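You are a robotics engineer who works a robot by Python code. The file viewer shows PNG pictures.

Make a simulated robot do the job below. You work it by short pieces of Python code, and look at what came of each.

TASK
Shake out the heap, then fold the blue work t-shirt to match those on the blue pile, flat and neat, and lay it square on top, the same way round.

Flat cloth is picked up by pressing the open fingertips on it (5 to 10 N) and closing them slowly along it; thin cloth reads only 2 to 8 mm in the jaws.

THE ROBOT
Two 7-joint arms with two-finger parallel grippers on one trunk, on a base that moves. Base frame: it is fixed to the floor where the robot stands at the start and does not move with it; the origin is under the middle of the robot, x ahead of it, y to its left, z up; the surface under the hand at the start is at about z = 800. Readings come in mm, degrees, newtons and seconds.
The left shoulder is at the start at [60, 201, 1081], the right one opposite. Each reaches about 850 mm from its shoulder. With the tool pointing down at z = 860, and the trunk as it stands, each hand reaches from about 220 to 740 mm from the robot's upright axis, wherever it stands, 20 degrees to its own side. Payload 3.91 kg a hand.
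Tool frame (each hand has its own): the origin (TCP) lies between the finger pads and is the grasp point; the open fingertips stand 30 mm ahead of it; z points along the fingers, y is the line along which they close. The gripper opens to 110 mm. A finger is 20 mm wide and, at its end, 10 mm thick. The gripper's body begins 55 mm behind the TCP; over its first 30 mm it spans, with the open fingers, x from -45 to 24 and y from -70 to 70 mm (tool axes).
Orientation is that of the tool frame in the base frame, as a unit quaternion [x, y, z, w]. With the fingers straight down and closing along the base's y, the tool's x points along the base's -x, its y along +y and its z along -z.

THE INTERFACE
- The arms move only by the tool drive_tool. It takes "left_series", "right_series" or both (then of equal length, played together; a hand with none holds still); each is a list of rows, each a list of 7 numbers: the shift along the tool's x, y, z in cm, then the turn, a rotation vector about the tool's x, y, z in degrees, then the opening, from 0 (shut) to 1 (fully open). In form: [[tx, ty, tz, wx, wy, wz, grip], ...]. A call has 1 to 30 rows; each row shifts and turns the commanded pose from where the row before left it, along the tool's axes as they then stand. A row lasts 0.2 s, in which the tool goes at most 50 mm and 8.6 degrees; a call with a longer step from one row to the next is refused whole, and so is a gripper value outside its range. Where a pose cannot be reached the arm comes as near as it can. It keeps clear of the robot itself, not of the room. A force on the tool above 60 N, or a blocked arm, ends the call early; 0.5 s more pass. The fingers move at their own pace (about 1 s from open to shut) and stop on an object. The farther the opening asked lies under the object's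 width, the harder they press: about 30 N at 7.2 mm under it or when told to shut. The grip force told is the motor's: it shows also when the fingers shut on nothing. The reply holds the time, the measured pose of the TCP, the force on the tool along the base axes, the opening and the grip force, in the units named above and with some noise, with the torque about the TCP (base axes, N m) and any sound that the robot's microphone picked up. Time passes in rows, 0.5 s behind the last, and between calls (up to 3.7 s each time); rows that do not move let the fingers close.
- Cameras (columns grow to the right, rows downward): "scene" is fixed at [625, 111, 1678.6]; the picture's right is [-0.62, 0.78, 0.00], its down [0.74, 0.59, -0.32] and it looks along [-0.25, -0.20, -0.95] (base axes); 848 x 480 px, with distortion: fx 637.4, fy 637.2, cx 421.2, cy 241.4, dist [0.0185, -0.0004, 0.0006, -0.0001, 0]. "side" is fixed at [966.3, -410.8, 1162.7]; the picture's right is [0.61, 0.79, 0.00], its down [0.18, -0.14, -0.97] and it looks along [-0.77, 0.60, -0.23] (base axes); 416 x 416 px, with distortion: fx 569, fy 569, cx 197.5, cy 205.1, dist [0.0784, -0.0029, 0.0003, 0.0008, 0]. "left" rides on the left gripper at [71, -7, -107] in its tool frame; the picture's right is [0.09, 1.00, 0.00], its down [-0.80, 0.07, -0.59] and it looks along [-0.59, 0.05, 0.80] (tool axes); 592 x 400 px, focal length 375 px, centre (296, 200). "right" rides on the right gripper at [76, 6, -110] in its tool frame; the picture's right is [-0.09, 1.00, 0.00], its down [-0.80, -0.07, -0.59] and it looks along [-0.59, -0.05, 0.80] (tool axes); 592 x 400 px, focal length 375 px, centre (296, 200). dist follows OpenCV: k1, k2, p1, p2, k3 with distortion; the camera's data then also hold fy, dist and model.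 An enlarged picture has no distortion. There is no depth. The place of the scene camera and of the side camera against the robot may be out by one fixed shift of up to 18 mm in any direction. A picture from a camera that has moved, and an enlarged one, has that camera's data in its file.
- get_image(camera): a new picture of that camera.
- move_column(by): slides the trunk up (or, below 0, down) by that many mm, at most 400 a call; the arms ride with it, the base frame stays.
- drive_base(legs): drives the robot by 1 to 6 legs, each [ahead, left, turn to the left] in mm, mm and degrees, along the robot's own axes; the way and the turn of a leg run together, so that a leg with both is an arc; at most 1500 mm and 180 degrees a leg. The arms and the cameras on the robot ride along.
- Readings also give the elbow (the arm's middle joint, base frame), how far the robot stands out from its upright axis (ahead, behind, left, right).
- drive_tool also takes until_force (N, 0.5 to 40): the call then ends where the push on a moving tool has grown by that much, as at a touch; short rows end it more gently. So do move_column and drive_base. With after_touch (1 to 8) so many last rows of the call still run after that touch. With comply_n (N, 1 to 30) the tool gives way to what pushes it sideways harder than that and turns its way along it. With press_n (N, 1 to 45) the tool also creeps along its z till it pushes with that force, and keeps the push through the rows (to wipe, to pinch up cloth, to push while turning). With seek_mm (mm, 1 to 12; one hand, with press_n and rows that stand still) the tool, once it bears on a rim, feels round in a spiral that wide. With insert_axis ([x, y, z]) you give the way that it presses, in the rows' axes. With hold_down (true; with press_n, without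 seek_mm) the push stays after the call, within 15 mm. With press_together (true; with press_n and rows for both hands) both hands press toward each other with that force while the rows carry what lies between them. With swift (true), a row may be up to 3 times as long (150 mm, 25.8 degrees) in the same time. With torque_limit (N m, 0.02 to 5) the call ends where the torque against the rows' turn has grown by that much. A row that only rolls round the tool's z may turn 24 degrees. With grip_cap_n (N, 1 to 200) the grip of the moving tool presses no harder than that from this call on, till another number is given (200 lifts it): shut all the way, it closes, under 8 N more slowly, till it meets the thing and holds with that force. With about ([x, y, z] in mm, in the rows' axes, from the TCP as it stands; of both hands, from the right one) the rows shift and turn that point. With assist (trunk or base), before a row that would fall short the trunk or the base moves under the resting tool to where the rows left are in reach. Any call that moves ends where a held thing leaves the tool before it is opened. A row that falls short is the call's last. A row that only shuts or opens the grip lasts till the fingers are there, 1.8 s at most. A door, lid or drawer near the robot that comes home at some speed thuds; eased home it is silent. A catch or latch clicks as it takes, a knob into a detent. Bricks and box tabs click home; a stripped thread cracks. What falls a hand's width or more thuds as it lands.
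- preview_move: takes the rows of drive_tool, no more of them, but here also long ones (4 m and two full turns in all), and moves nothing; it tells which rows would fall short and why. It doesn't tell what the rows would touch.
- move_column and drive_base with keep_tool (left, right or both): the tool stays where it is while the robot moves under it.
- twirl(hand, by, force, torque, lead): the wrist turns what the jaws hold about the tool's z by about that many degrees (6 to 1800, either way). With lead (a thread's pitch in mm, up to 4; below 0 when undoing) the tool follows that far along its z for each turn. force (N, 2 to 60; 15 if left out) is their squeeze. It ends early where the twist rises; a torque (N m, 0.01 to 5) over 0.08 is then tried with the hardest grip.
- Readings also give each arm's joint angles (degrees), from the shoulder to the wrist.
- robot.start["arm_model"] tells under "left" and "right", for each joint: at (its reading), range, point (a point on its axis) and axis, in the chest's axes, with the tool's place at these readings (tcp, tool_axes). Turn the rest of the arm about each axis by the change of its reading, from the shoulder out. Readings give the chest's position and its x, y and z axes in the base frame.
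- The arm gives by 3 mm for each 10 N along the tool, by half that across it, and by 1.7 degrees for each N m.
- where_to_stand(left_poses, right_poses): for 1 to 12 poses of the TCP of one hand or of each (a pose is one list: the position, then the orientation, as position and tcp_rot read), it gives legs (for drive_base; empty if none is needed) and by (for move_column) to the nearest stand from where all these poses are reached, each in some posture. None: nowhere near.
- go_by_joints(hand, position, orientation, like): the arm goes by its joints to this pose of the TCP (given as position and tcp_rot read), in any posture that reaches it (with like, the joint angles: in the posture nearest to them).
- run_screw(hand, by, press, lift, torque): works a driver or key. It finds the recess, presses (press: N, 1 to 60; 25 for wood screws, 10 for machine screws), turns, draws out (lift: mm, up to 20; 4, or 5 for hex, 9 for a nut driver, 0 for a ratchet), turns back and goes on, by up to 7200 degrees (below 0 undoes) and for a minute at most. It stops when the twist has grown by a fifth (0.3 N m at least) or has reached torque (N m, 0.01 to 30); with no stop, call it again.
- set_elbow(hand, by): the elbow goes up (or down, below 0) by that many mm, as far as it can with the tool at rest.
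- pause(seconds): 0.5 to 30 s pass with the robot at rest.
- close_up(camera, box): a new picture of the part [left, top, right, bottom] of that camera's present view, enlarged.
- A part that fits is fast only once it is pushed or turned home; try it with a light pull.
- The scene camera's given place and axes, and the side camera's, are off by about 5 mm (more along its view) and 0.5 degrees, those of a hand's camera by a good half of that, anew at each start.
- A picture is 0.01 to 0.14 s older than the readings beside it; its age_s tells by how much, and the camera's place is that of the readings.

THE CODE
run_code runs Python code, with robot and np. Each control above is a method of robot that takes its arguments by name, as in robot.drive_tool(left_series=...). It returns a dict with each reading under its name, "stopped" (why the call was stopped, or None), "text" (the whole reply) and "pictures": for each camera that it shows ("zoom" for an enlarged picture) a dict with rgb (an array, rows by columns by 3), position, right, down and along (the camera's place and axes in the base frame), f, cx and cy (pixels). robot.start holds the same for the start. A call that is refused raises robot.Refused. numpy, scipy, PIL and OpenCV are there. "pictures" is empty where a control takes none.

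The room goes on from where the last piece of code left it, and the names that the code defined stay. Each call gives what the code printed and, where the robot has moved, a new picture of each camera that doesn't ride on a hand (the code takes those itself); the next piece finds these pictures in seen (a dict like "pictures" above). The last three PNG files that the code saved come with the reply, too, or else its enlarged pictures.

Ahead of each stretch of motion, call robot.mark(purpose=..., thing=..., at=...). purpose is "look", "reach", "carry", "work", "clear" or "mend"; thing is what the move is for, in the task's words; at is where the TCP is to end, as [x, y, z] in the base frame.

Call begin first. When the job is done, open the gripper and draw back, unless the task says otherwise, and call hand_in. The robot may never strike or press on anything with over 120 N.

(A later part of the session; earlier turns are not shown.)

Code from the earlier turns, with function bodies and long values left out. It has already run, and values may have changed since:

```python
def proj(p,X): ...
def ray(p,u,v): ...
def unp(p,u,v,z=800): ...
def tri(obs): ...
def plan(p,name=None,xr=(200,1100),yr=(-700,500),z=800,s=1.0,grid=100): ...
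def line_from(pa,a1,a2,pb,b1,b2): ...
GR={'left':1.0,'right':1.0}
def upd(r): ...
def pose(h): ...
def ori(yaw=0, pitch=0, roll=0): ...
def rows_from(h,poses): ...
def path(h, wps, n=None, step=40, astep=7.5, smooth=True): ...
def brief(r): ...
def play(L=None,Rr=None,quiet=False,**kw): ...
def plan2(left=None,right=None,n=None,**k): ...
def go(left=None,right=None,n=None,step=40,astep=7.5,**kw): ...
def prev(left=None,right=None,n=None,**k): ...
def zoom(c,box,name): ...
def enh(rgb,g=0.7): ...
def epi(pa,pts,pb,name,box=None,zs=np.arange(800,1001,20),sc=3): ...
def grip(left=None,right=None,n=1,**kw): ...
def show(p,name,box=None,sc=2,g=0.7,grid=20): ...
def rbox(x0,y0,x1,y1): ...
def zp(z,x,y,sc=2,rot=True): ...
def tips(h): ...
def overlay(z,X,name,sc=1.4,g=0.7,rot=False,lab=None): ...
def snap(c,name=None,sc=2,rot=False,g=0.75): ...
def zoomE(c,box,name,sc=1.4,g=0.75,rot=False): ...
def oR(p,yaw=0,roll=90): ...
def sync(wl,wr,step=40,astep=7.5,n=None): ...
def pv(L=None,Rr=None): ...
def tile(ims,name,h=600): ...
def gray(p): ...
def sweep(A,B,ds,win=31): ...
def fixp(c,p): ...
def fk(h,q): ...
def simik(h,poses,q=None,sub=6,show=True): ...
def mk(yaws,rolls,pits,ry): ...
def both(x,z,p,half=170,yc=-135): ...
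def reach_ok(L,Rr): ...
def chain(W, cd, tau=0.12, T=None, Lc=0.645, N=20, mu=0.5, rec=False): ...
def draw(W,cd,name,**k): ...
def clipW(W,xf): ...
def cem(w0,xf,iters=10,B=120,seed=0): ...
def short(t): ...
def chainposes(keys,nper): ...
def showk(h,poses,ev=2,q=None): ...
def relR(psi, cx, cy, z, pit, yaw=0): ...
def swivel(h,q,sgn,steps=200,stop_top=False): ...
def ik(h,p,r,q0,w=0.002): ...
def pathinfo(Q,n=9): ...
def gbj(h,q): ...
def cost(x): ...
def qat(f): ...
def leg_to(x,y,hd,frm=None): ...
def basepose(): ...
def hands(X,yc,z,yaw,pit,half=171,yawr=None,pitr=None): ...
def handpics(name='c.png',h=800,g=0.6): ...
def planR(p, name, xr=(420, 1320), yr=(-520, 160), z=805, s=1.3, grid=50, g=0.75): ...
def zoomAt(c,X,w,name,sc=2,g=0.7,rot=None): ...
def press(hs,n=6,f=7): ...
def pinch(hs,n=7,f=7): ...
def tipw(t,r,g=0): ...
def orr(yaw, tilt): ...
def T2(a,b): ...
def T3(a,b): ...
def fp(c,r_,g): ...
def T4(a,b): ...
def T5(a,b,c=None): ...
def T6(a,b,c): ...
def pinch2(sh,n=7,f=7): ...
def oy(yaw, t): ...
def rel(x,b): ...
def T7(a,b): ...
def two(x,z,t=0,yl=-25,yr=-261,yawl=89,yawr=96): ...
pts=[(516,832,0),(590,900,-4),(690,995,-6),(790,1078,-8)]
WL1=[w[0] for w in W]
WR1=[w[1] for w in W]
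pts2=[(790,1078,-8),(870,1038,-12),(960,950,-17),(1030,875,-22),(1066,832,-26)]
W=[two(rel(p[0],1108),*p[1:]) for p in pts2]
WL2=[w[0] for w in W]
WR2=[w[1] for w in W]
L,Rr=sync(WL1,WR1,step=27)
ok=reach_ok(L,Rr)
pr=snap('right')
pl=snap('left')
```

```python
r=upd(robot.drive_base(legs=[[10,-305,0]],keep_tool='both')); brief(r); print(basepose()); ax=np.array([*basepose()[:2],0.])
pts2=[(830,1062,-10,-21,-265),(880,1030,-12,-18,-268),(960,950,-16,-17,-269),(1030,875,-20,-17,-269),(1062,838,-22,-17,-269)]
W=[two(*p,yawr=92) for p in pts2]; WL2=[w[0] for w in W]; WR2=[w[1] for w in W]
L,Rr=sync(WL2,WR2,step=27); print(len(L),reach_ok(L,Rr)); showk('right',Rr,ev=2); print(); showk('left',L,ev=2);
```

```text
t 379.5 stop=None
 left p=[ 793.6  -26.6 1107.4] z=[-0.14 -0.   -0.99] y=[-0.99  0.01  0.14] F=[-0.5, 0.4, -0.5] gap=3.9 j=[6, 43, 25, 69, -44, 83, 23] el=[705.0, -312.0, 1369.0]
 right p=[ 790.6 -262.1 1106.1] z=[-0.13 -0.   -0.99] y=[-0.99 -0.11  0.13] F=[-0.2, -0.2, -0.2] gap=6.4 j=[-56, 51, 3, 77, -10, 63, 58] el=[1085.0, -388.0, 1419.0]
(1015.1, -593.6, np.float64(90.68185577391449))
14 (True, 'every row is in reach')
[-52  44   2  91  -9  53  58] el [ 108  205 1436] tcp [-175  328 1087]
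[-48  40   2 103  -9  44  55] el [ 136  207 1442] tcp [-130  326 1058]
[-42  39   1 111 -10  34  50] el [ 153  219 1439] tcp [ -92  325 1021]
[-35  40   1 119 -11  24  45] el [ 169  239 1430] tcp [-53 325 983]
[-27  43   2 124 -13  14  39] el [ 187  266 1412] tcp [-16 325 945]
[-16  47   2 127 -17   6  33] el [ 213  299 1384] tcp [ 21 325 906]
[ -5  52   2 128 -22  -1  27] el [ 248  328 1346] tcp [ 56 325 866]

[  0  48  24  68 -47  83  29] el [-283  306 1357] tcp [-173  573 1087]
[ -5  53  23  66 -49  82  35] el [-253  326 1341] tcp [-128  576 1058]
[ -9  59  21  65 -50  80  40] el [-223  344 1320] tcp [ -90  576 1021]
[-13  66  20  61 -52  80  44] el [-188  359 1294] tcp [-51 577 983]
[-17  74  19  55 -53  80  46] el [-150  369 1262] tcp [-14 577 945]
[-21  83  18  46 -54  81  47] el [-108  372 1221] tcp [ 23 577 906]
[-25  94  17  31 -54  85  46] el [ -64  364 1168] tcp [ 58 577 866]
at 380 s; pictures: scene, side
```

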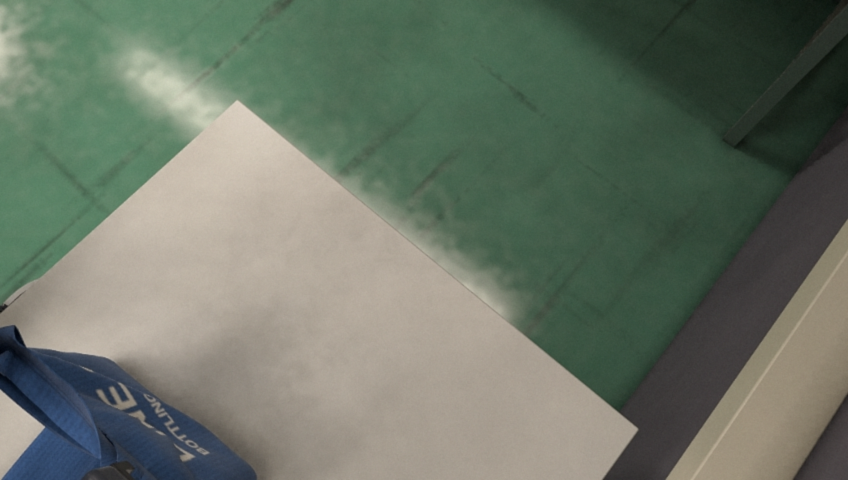

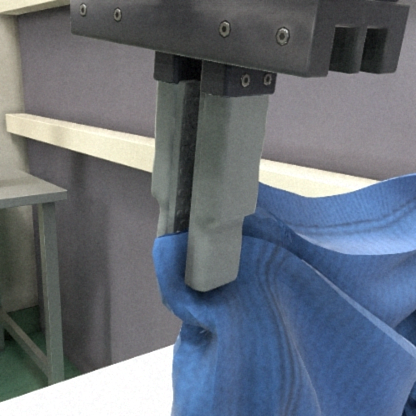

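```python
pts2=[(830,1062,-10,-21,-265),(880,1030,-12,-18,-268),(960,950,-15,-17,-269),(1000,908,-16,-17,-269)]
W=[two(*p,yawr=92) for p in pts2]; WL2=[w[0] for w in W]; WR2=[w[1] for w in W]
L,Rr=sync(WL2,WR2,step=27); ok=reach_ok(L,Rr); print(len(L),ok); assert ok[0]
r=play(L,Rr)
ps=snap('scene'); planR(ps,'a.png',xr=(650,1000),yr=(-380,50),z=820,s=2.2,grid=25)
pr=snap('right','b.png',sc=2,rot=True,g=0.8); pl=snap('left','c.png',sc=2,rot=True,g=0.8)
```

```text
11 (True, 'every row is in reach')
t 382.7 stop=None
 left p=[1010.   -17.3  936.3] z=[-0.27  0.01 -0.96] y=[-0.96  0.02  0.27] F=[-0.7, -0.2, -0.2] gap=3.9 j=[-17, 74, 18, 56, -52, 77, 47] el=[868.0, -226.0, 1262.0]
 right p=[1007.4 -268.4  936.6] z=[-0.28  0.01 -0.96] y=[-0.96 -0.04  0.28] F=[0.0, 0.3, 0.3] gap=6.4 j=[-28, 44, -1, 125, -14, 14, 40] el=[1195.0, -329.0, 1412.0]
at 383 s; pictures: scene, side, a.png, b.png, c.png
```

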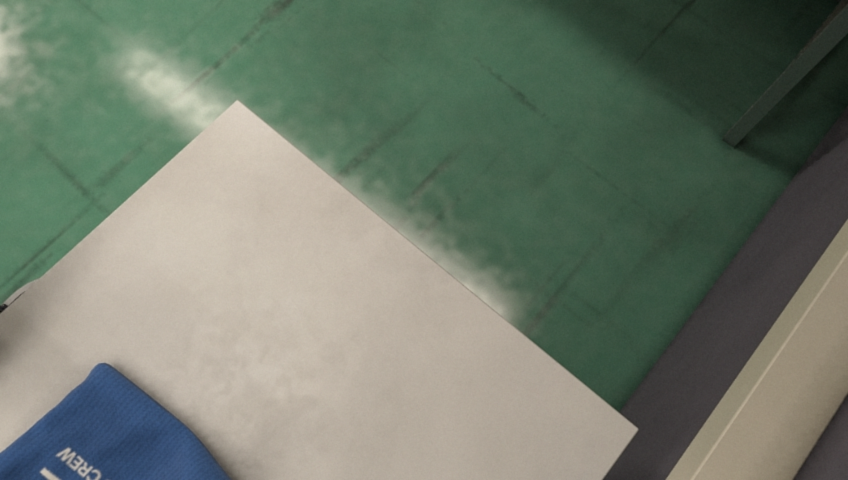

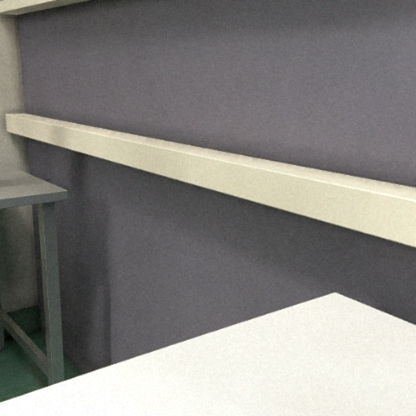

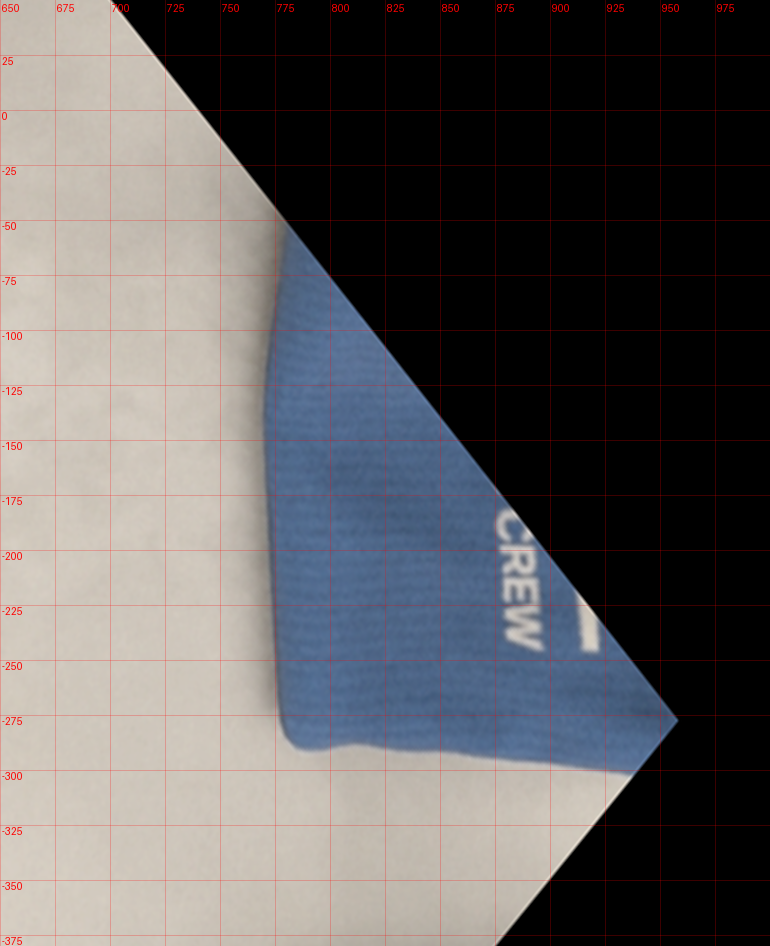

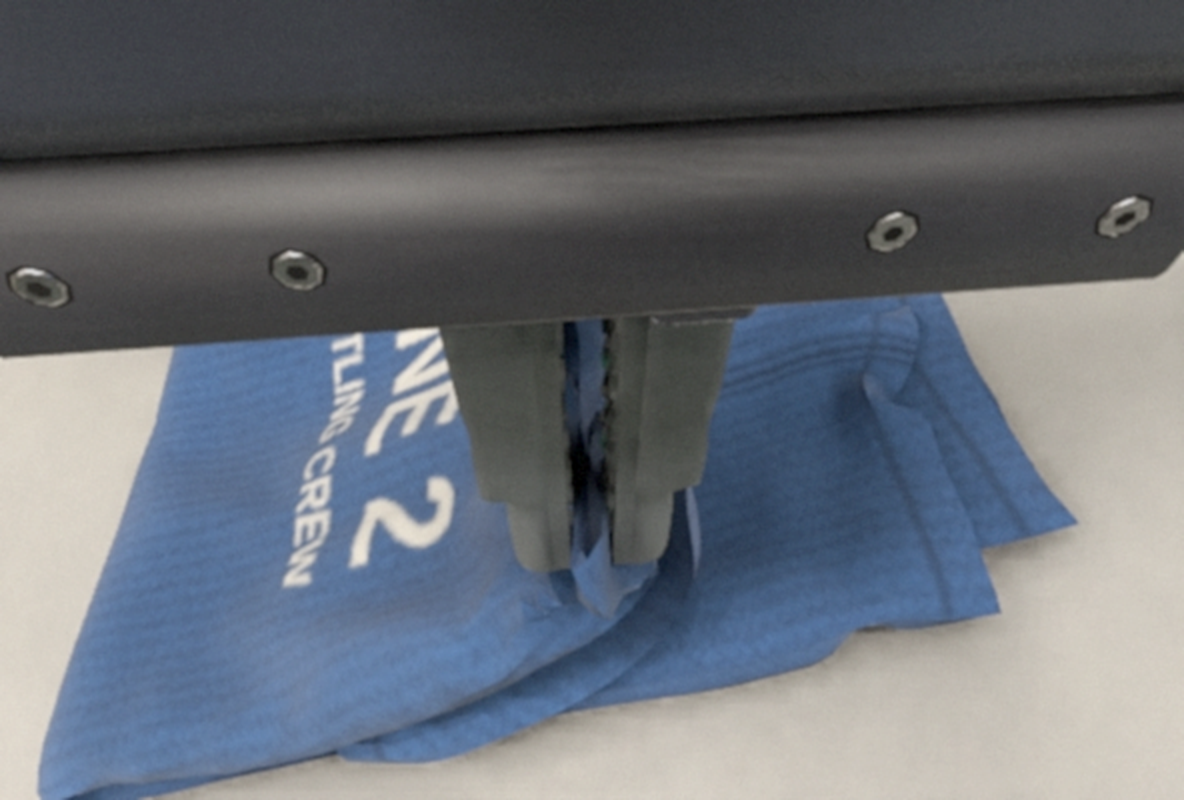

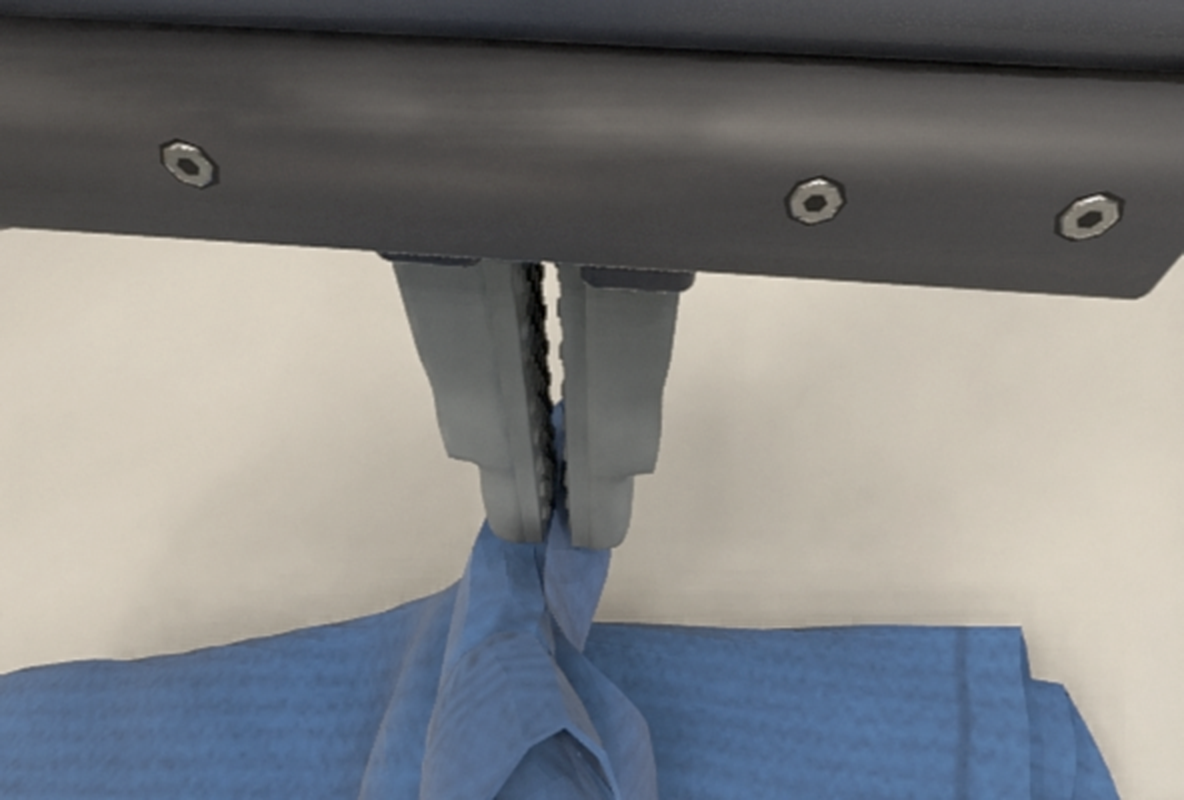

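```python
for z in (806,815,830):
    print(z,[np.round(unp(*zp(pr,*v),z=z)[:2]).astype(int).tolist() for v in [(1076,521),(998,612),(945,300),(800,668),(570,710),(45,797),(175,348)]], [np.round(unp(*zp(pl,*v),z=z)[:2]).astype(int).tolist() for v in [(1020,628),(1062,686),(1118,795),(750,628),(10,675)]])
```

```text
806 [[1126, -243], [1095, -267], [1118, -148], [1037, -275], [965, -278], [766, -284], [750, -67]] [[1098, -8], [1104, -24], [1109, -49], [1024, -5], [734, -15]]
815 [[1122, -247], [1093, -270], [1115, -156], [1037, -277], [967, -281], [777, -286], [761, -77]] [[1096, -11], [1101, -26], [1106, -51], [1025, -9], [747, -18]]
830 [[1116, -253], [1089, -274], [1110, -168], [1037, -282], [972, -285], [794, -290], [779, -95]] [[1092, -16], [1097, -31], [1102, -53], [1026, -14], [767, -23]]
at 383 s; pictures: none, as the robot has not moved
```

```python
WL2=[tipw((1032,-17,876),oy(89,-18)),tipw((1063,-17,836),oy(89,-19))]
WR2=[tipw((1032,-268,876),oy(92,-20)),tipw((1063,-268,836),oy(92,-24))]
L,Rr=sync(WL2,WR2,step=18); ok=reach_ok(L,Rr); print(len(L),ok); assert ok[0]
r=play(L,Rr)
ps=snap('scene'); planR(ps,'a.png',xr=(650,1000),yr=(-380,50),z=820,s=2.2,grid=25)
pr=snap('right','b.png',sc=2,rot=True,g=0.8); pl=snap('left','c.png',sc=2,rot=True,g=0.8)
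```

```text
6 (True, 'every row is in reach')
t 385.2 stop=None
 left p=[1072.3  -16.   864.8] z=[-0.33 -0.   -0.95] y=[-0.95  0.02  0.32] F=[-0.6, -0.2, -0.3] gap=3.9 j=[-24, 92, 16, 36, -52, 81, 46] el=[941.0, -227.0, 1182.0]
 right p=[1076.2 -268.2  863.2] z=[-0.41  0.   -0.91] y=[-0.91 -0.03  0.41] F=[-0.3, 0.5, 0.7] gap=6.7 j=[-1, 52, 4, 128, -23, -1, 25] el=[1282.0, -265.0, 1338.0]
at 385 s; pictures: scene, side, a.png, b.png, c.png
```

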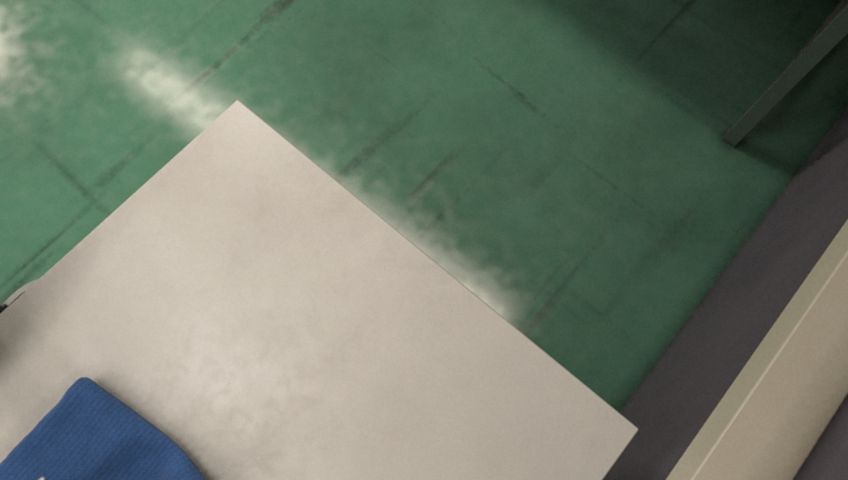

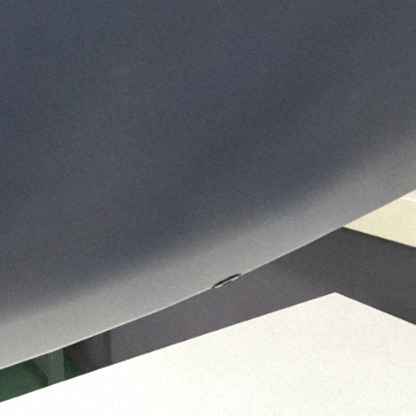

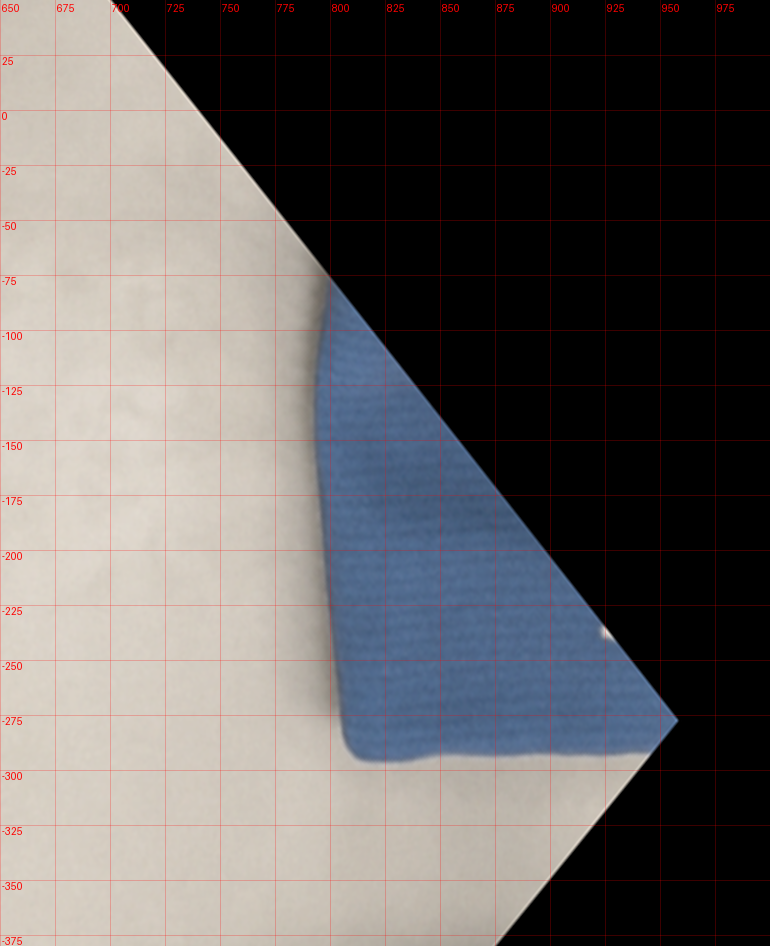

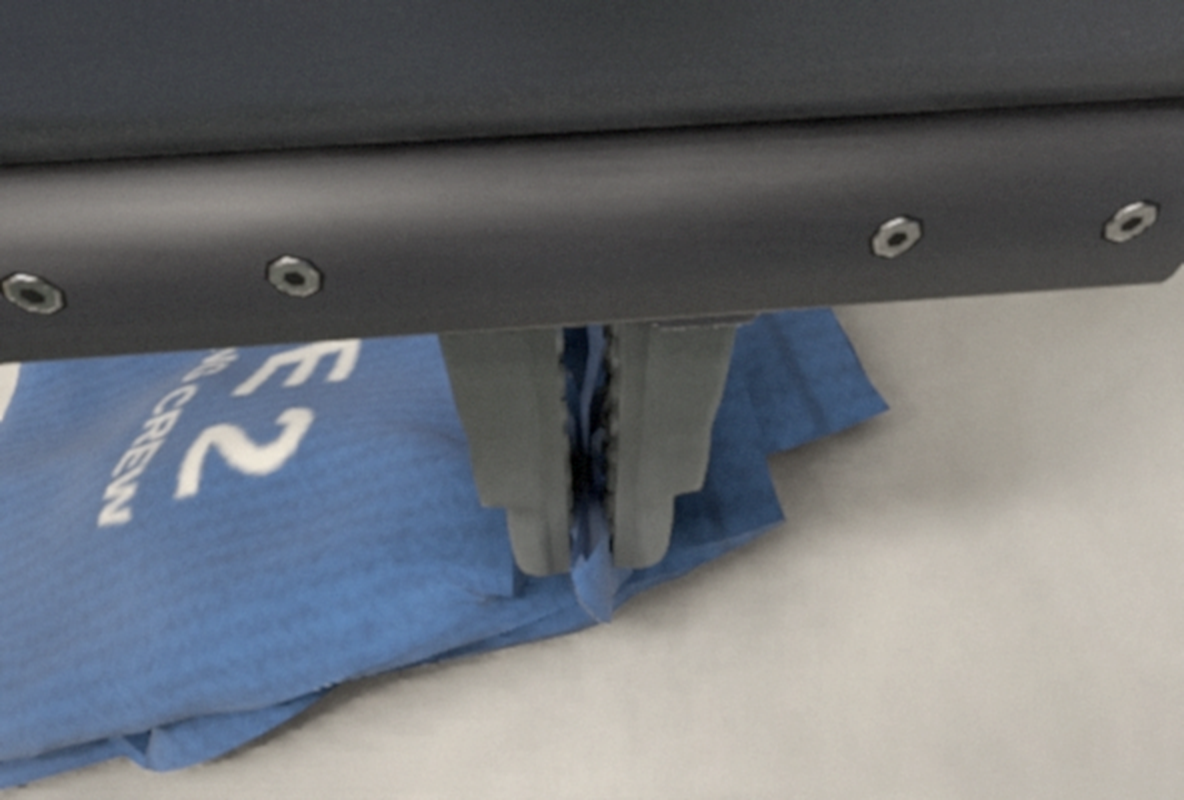

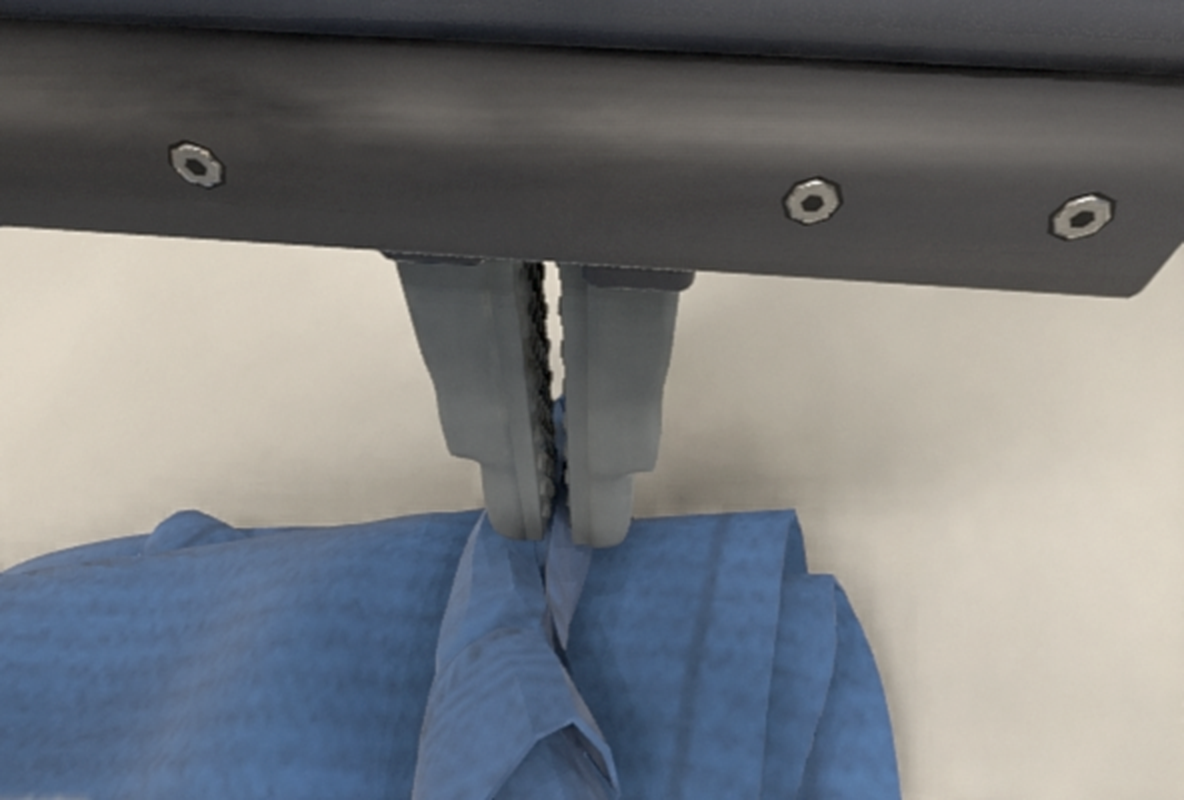

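```python
for t in (26,32,40):
    WL2=[tipw((1063,-17,822),oy(89,-t))]; WR2=[tipw((1063,-268,824),oy(92,-t))]
    L,Rr=sync(WL2,WR2,step=18,astep=5); ok=reach_ok(L,Rr); print(t,len(L),ok[0],ok[1][:150]); showk('left',L,ev=len(L)); showk('right',Rr,ev=1)
```

```text
26 2 True every row is in reach
[-27 100  14  23 -53  88  44] el [ -40  355 1141] tcp [ 61 577 849]
[  1  54   5 128 -24  -2  24] el [ 275  336 1328] tcp [ 61 326 857]
[  3  55   6 127 -25  -3  23] el [ 281  340 1318] tcp [ 61 326 851]
32 3 True every row is in reach
[-32 114  11  -5 -55 100  33] el [  -3  321 1069] tcp [ 64 577 847]
[  5  54   7 128 -25  -2  23] el [ 290  335 1323] tcp [ 62 325 859]
[ 10  55  10 127 -27  -2  21] el [ 312  337 1307] tcp [ 63 326 854]
[ 16  57  13 127 -29  -2  19] el [ 334  337 1290] tcp [ 64 326 849]
40 5 False left hand would fall short: row 4, 5 (row 4: joint 4 at its end (1 is at the shoulder); short by 4.0 mm and 4.0 degrees; no clear posture reaches the 
[-36 130   9 -34 -57 109  20] el [ 15 268 991] tcp [ 67 577 845]
[  6  54   8 128 -25  -2  23] el [ 294  334 1322] tcp [ 62 325 860]
[ 12  55  12 128 -27  -2  21] el [ 321  334 1305] tcp [ 64 325 857]
[ 19  57  15 127 -30  -1  19] el [ 349  332 1286] tcp [ 65 326 853]
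[ 25  59  19 126 -32   0  16] el [ 375  326 1264] tcp [ 66 326 850]
[ 32  62  23 125 -35   2  14] el [ 401  317 1241] tcp [ 67 326 847]
at 385 s; pictures: scene, side
```

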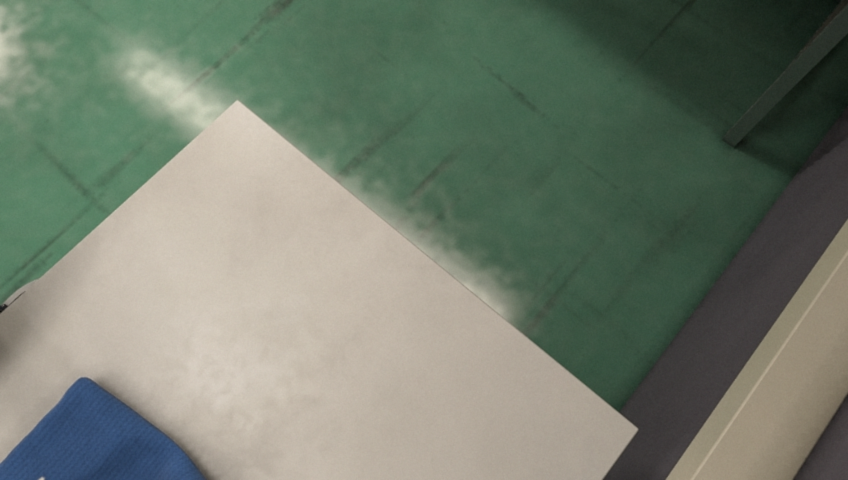

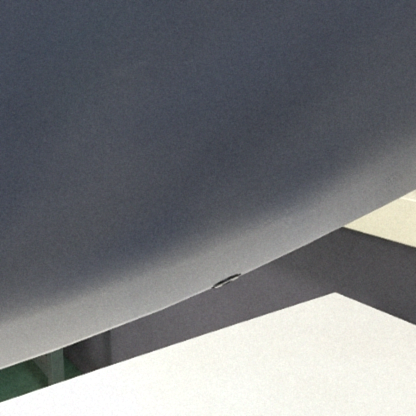

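```python
r=upd(robot.drive_base(legs=[[0,-100,0]],keep_tool='both')); brief(r); print(basepose()); ax=np.array([*basepose()[:2],0.])
WL2=[tipw((1063,-17,822),oy(89,-38))]; WR2=[tipw((1063,-268,824),oy(92,-38))]
L,Rr=sync(WL2,WR2,step=18,astep=5); ok=reach_ok(L,Rr); print(len(L),ok); showk('left',L,ev=len(L)); showk('right',Rr,ev=1); assert ok[0]
r=play(L,Rr)
pr=snap('right','b.png',sc=2,rot=True,g=0.8); pl=snap('left','c.png',sc=2,rot=True,g=0.8)
```

```text
t 387.9 stop=None
 left p=[1071.   -16.3  864.8] z=[-0.33 -0.   -0.95] y=[-0.95  0.02  0.32] F=[-0.6, -0.3, -0.2] gap=3.9 j=[-13, 80, 14, 57, -55, 71, 48] el=[960.0, -213.0, 1228.0]
 right p=[1074.7 -268.5  863.6] z=[-0.4  -0.   -0.91] y=[-0.91 -0.03  0.4 ] F=[0.0, 0.6, 0.4] gap=6.4 j=[-21, 59, 3, 121, -12, -2, 33] el=[1277.0, -260.0, 1340.0]
(1116.2, -591.9, np.float64(90.68185577391449))
4 (True, 'every row is in reach')
[-22  93   7  40 -59  86  48] el [ -81  371 1168] tcp [-35 575 846]
[-15  61   6 122 -15  -5  31] el [ 184  347 1324] tcp [-40 324 860]
[ -9  62   9 122 -18  -7  29] el [ 209  357 1307] tcp [-38 324 856]
[ -3  64  12 122 -21  -9  27] el [ 235  365 1288] tcp [-36 324 852]
[  3  66  15 122 -25 -10  26] el [ 262  370 1267] tcp [-35 324 848]
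t 389.2 stop=None
 left p=[1082.3  -17.7  846.4] z=[-0.62  0.   -0.79] y=[-0.79  0.02  0.62] F=[-0.6, 0.1, 0.2] gap=3.6 j=[-22, 93, 7, 41, -58, 86, 49] el=[1036.0, -223.0, 1173.0]
 right p=[1082.  -267.8  847.6] z=[-0.62  0.   -0.79] y=[-0.79 -0.04  0.62] F=[0.2, 0.2, 1.2] gap=6.4 j=[3, 66, 15, 123, -24, -10, 25] el=[1377.0, -224.0, 1268.0]
at 389 s; pictures: scene, side, b.png, c.png
```

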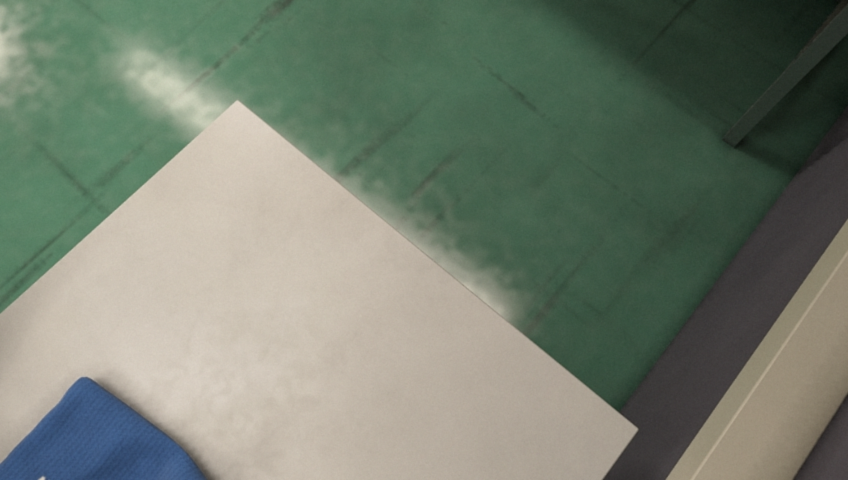

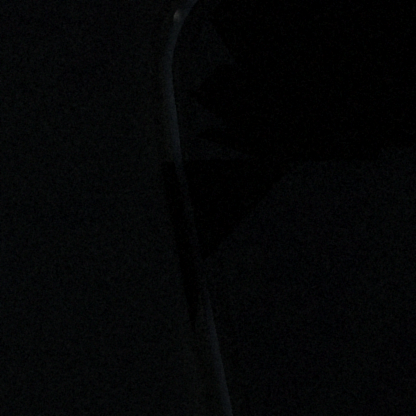

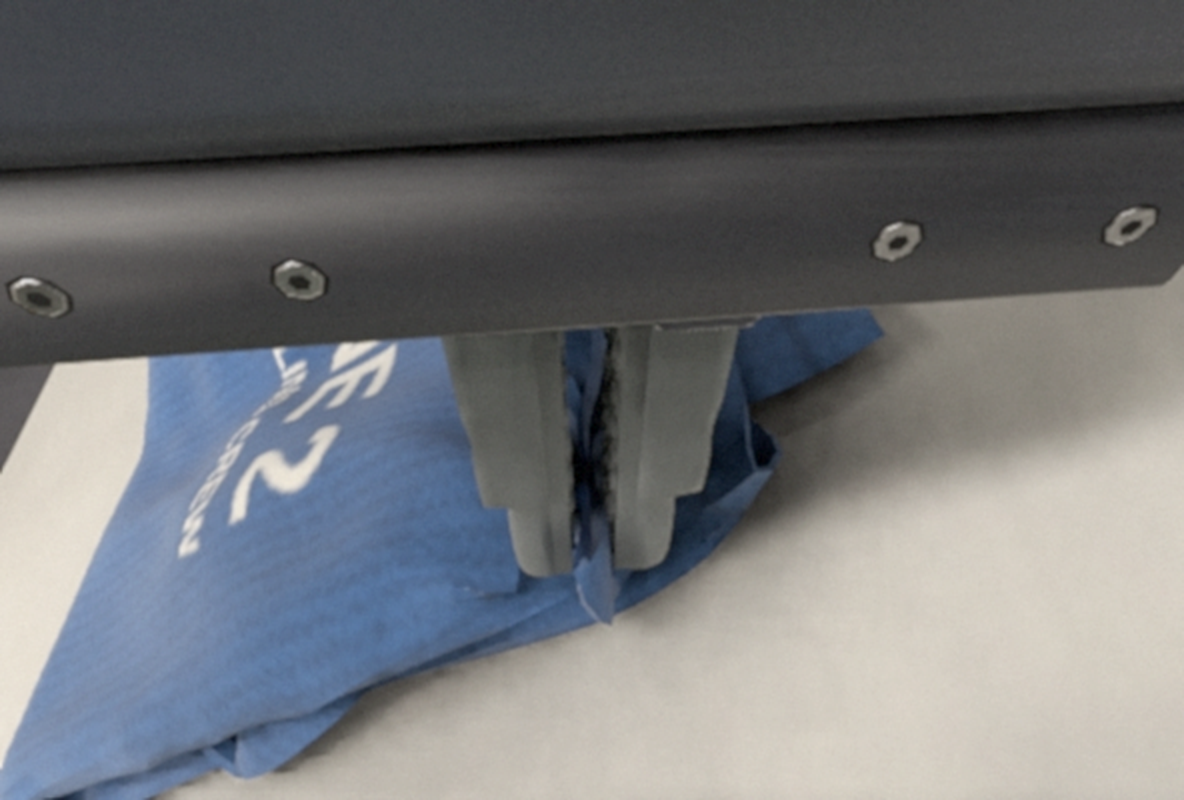

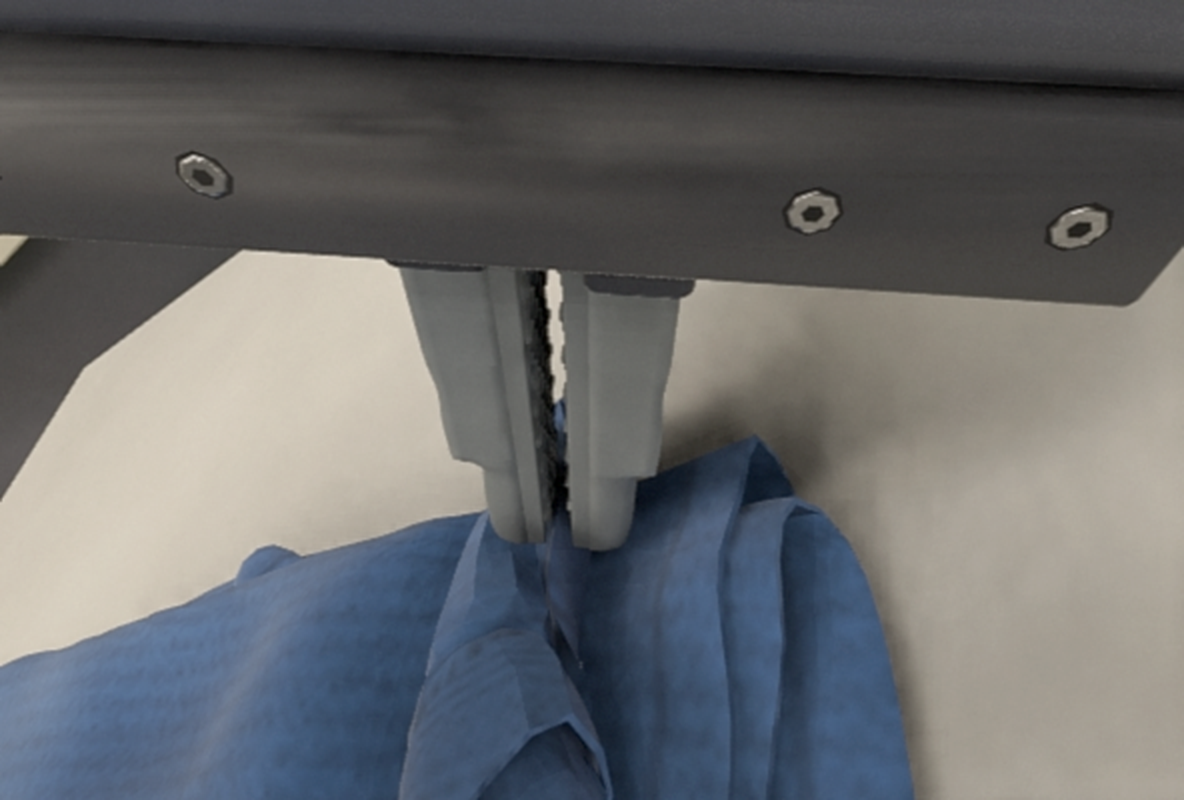

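```python
robot.mark(purpose='clear',thing='blue work t-shirt',at=[1140,-143,940])
yv=oy(90,-38).apply([0,1,0]); zv=oy(90,-38).apply([0,0,1])
tl=np.array([1063,-17,822.])+yv*8; tr=np.array([1063,-268,824.])+yv*7
L,Rr=sync([tipw(tl,oy(89,-38),0.19)],[tipw(tr,oy(92,-38),0.19)],n=2); L+=[L[-1]]*2; Rr+=[Rr[-1]]*2
play(L,Rr,quiet=True)
WL2=[tipw(tl-zv*30+[6,0,0],oy(89,-38),0.22),tipw((1115,-25,880),oy(89,-24),0.4),tipw((1120,-45,925),oy(90,-8),0.55)]
WR2=[tipw(tr-zv*30+[6,0,0],oy(92,-38),0.22),tipw((1115,-264,880),oy(92,-24),0.4),tipw((1120,-255,925),oy(90,-8),0.55)]
L,Rr=sync(WL2,WR2,step=24,astep=7); ok=reach_ok(L,Rr); print(len(L),ok); showk('right',Rr,ev=1); assert ok[0]
r=play(L,Rr)
pr=snap('right','b.png',sc=2,rot=True,g=0.8); pl=snap('left','c.png',sc=2,rot=True,g=0.8)
```

```text
6 (True, 'every row is in reach')
[  5  62  17 125 -24  -7  26] el [ 278  359 1285] tcp [-24 324 868]
[  3  56  16 126 -23  -4  27] el [ 276  344 1314] tcp [ -9 325 883]
[ -5  51  10 127 -19   1  29] el [ 249  322 1354] tcp [  3 327 898]
[-15  46   4 126 -16   7  33] el [ 219  296 1386] tcp [ 10 329 915]
[-26  43  -2 124 -15  16  39] el [ 189  268 1411] tcp [  9 333 935]
[-35  41  -7 121 -15  25  44] el [ 166  244 1426] tcp [  8 337 955]
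t 392.5 stop=None
 left p=[1123.8  -45.3  954.5] z=[-0.14  0.   -0.99] y=[-0.99 -0.    0.14] F=[-0.7, 0.6, 0.0] gap=60.2 j=[-14, 68, 22, 66, -49, 71, 51] el=[940.0, -234.0, 1292.0]
 right p=[1124.3 -254.1  954.4] z=[-0.14 -0.   -0.99] y=[-0.99 -0.    0.14] F=[-0.1, -0.3, 0.4] gap=60.5 j=[-35, 41, -7, 121, -14, 25, 44] el=[1281.0, -351.0, 1427.0]
at 393 s; pictures: scene, side, b.png, c.png
```

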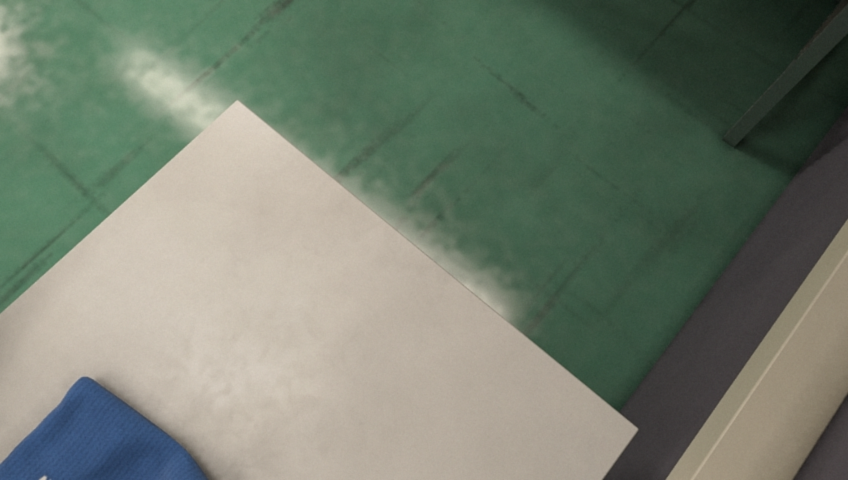

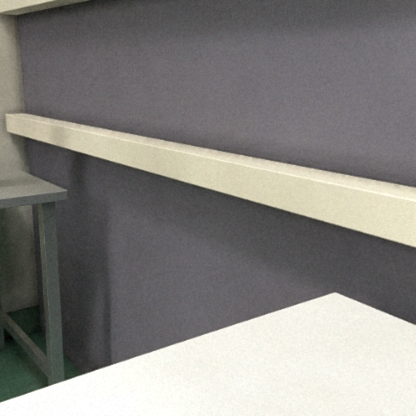

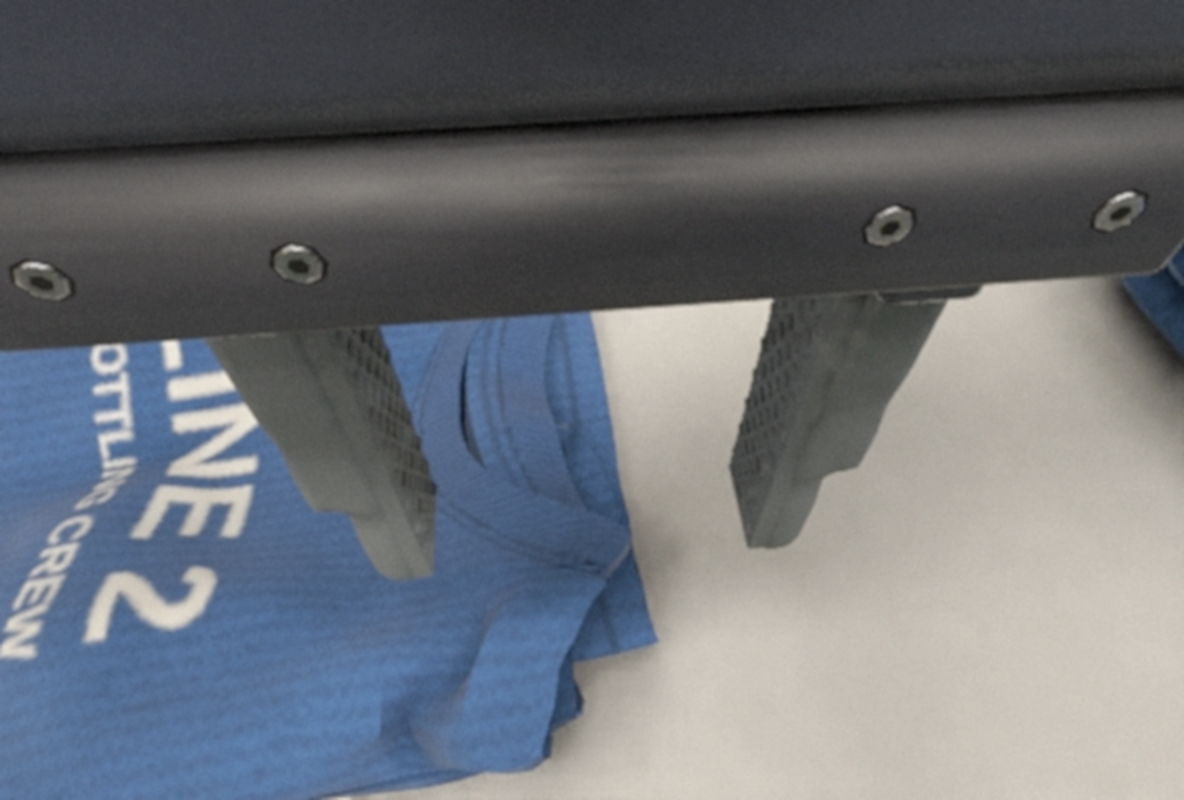

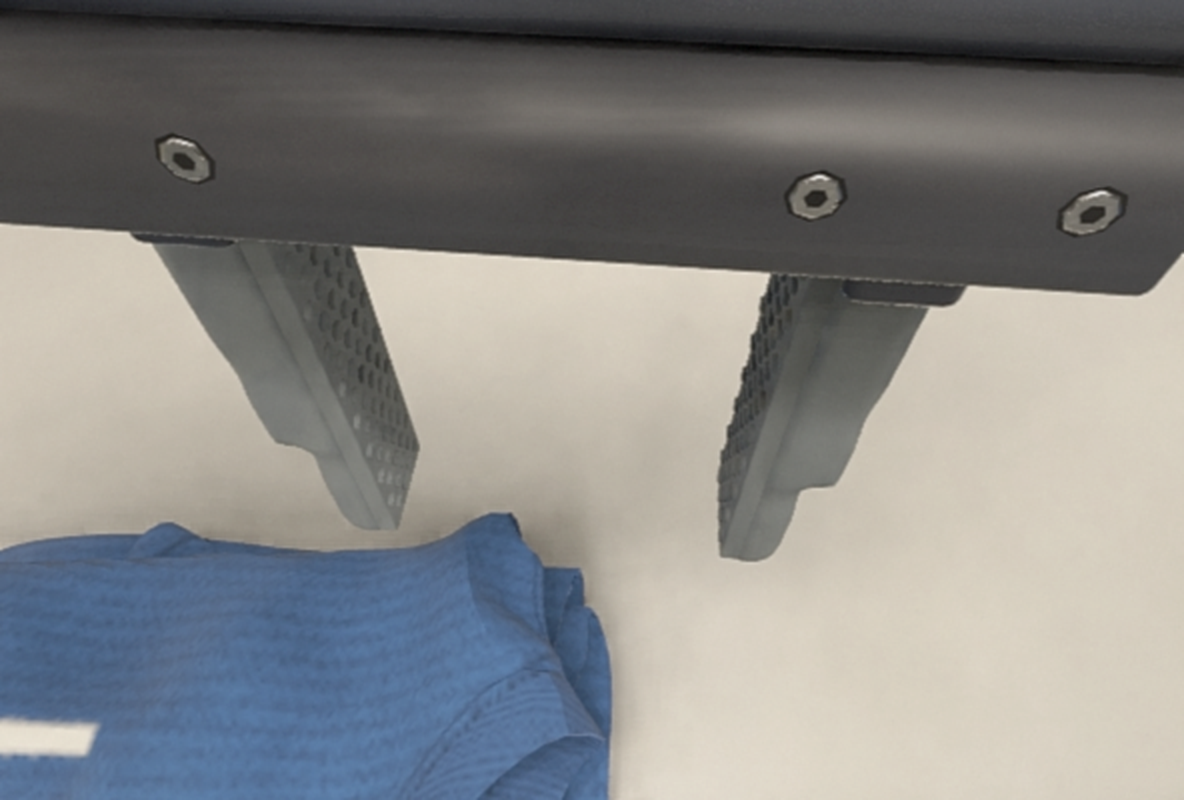

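```python
prA,plA=pr,pl
planR(pr,'a.png',xr=(900,1200),yr=(-320,-20),z=820,s=3,grid=25,g=0.8)
zr=zoomE('right',[220,0,420,135],'b.png',sc=2,rot=True,g=0.8)
zl=zoomE('left',[230,0,450,150],'c.png',sc=2,rot=True,g=0.8)
```

```text
at 393 s; pictures: a.png, b.png, c.png
```

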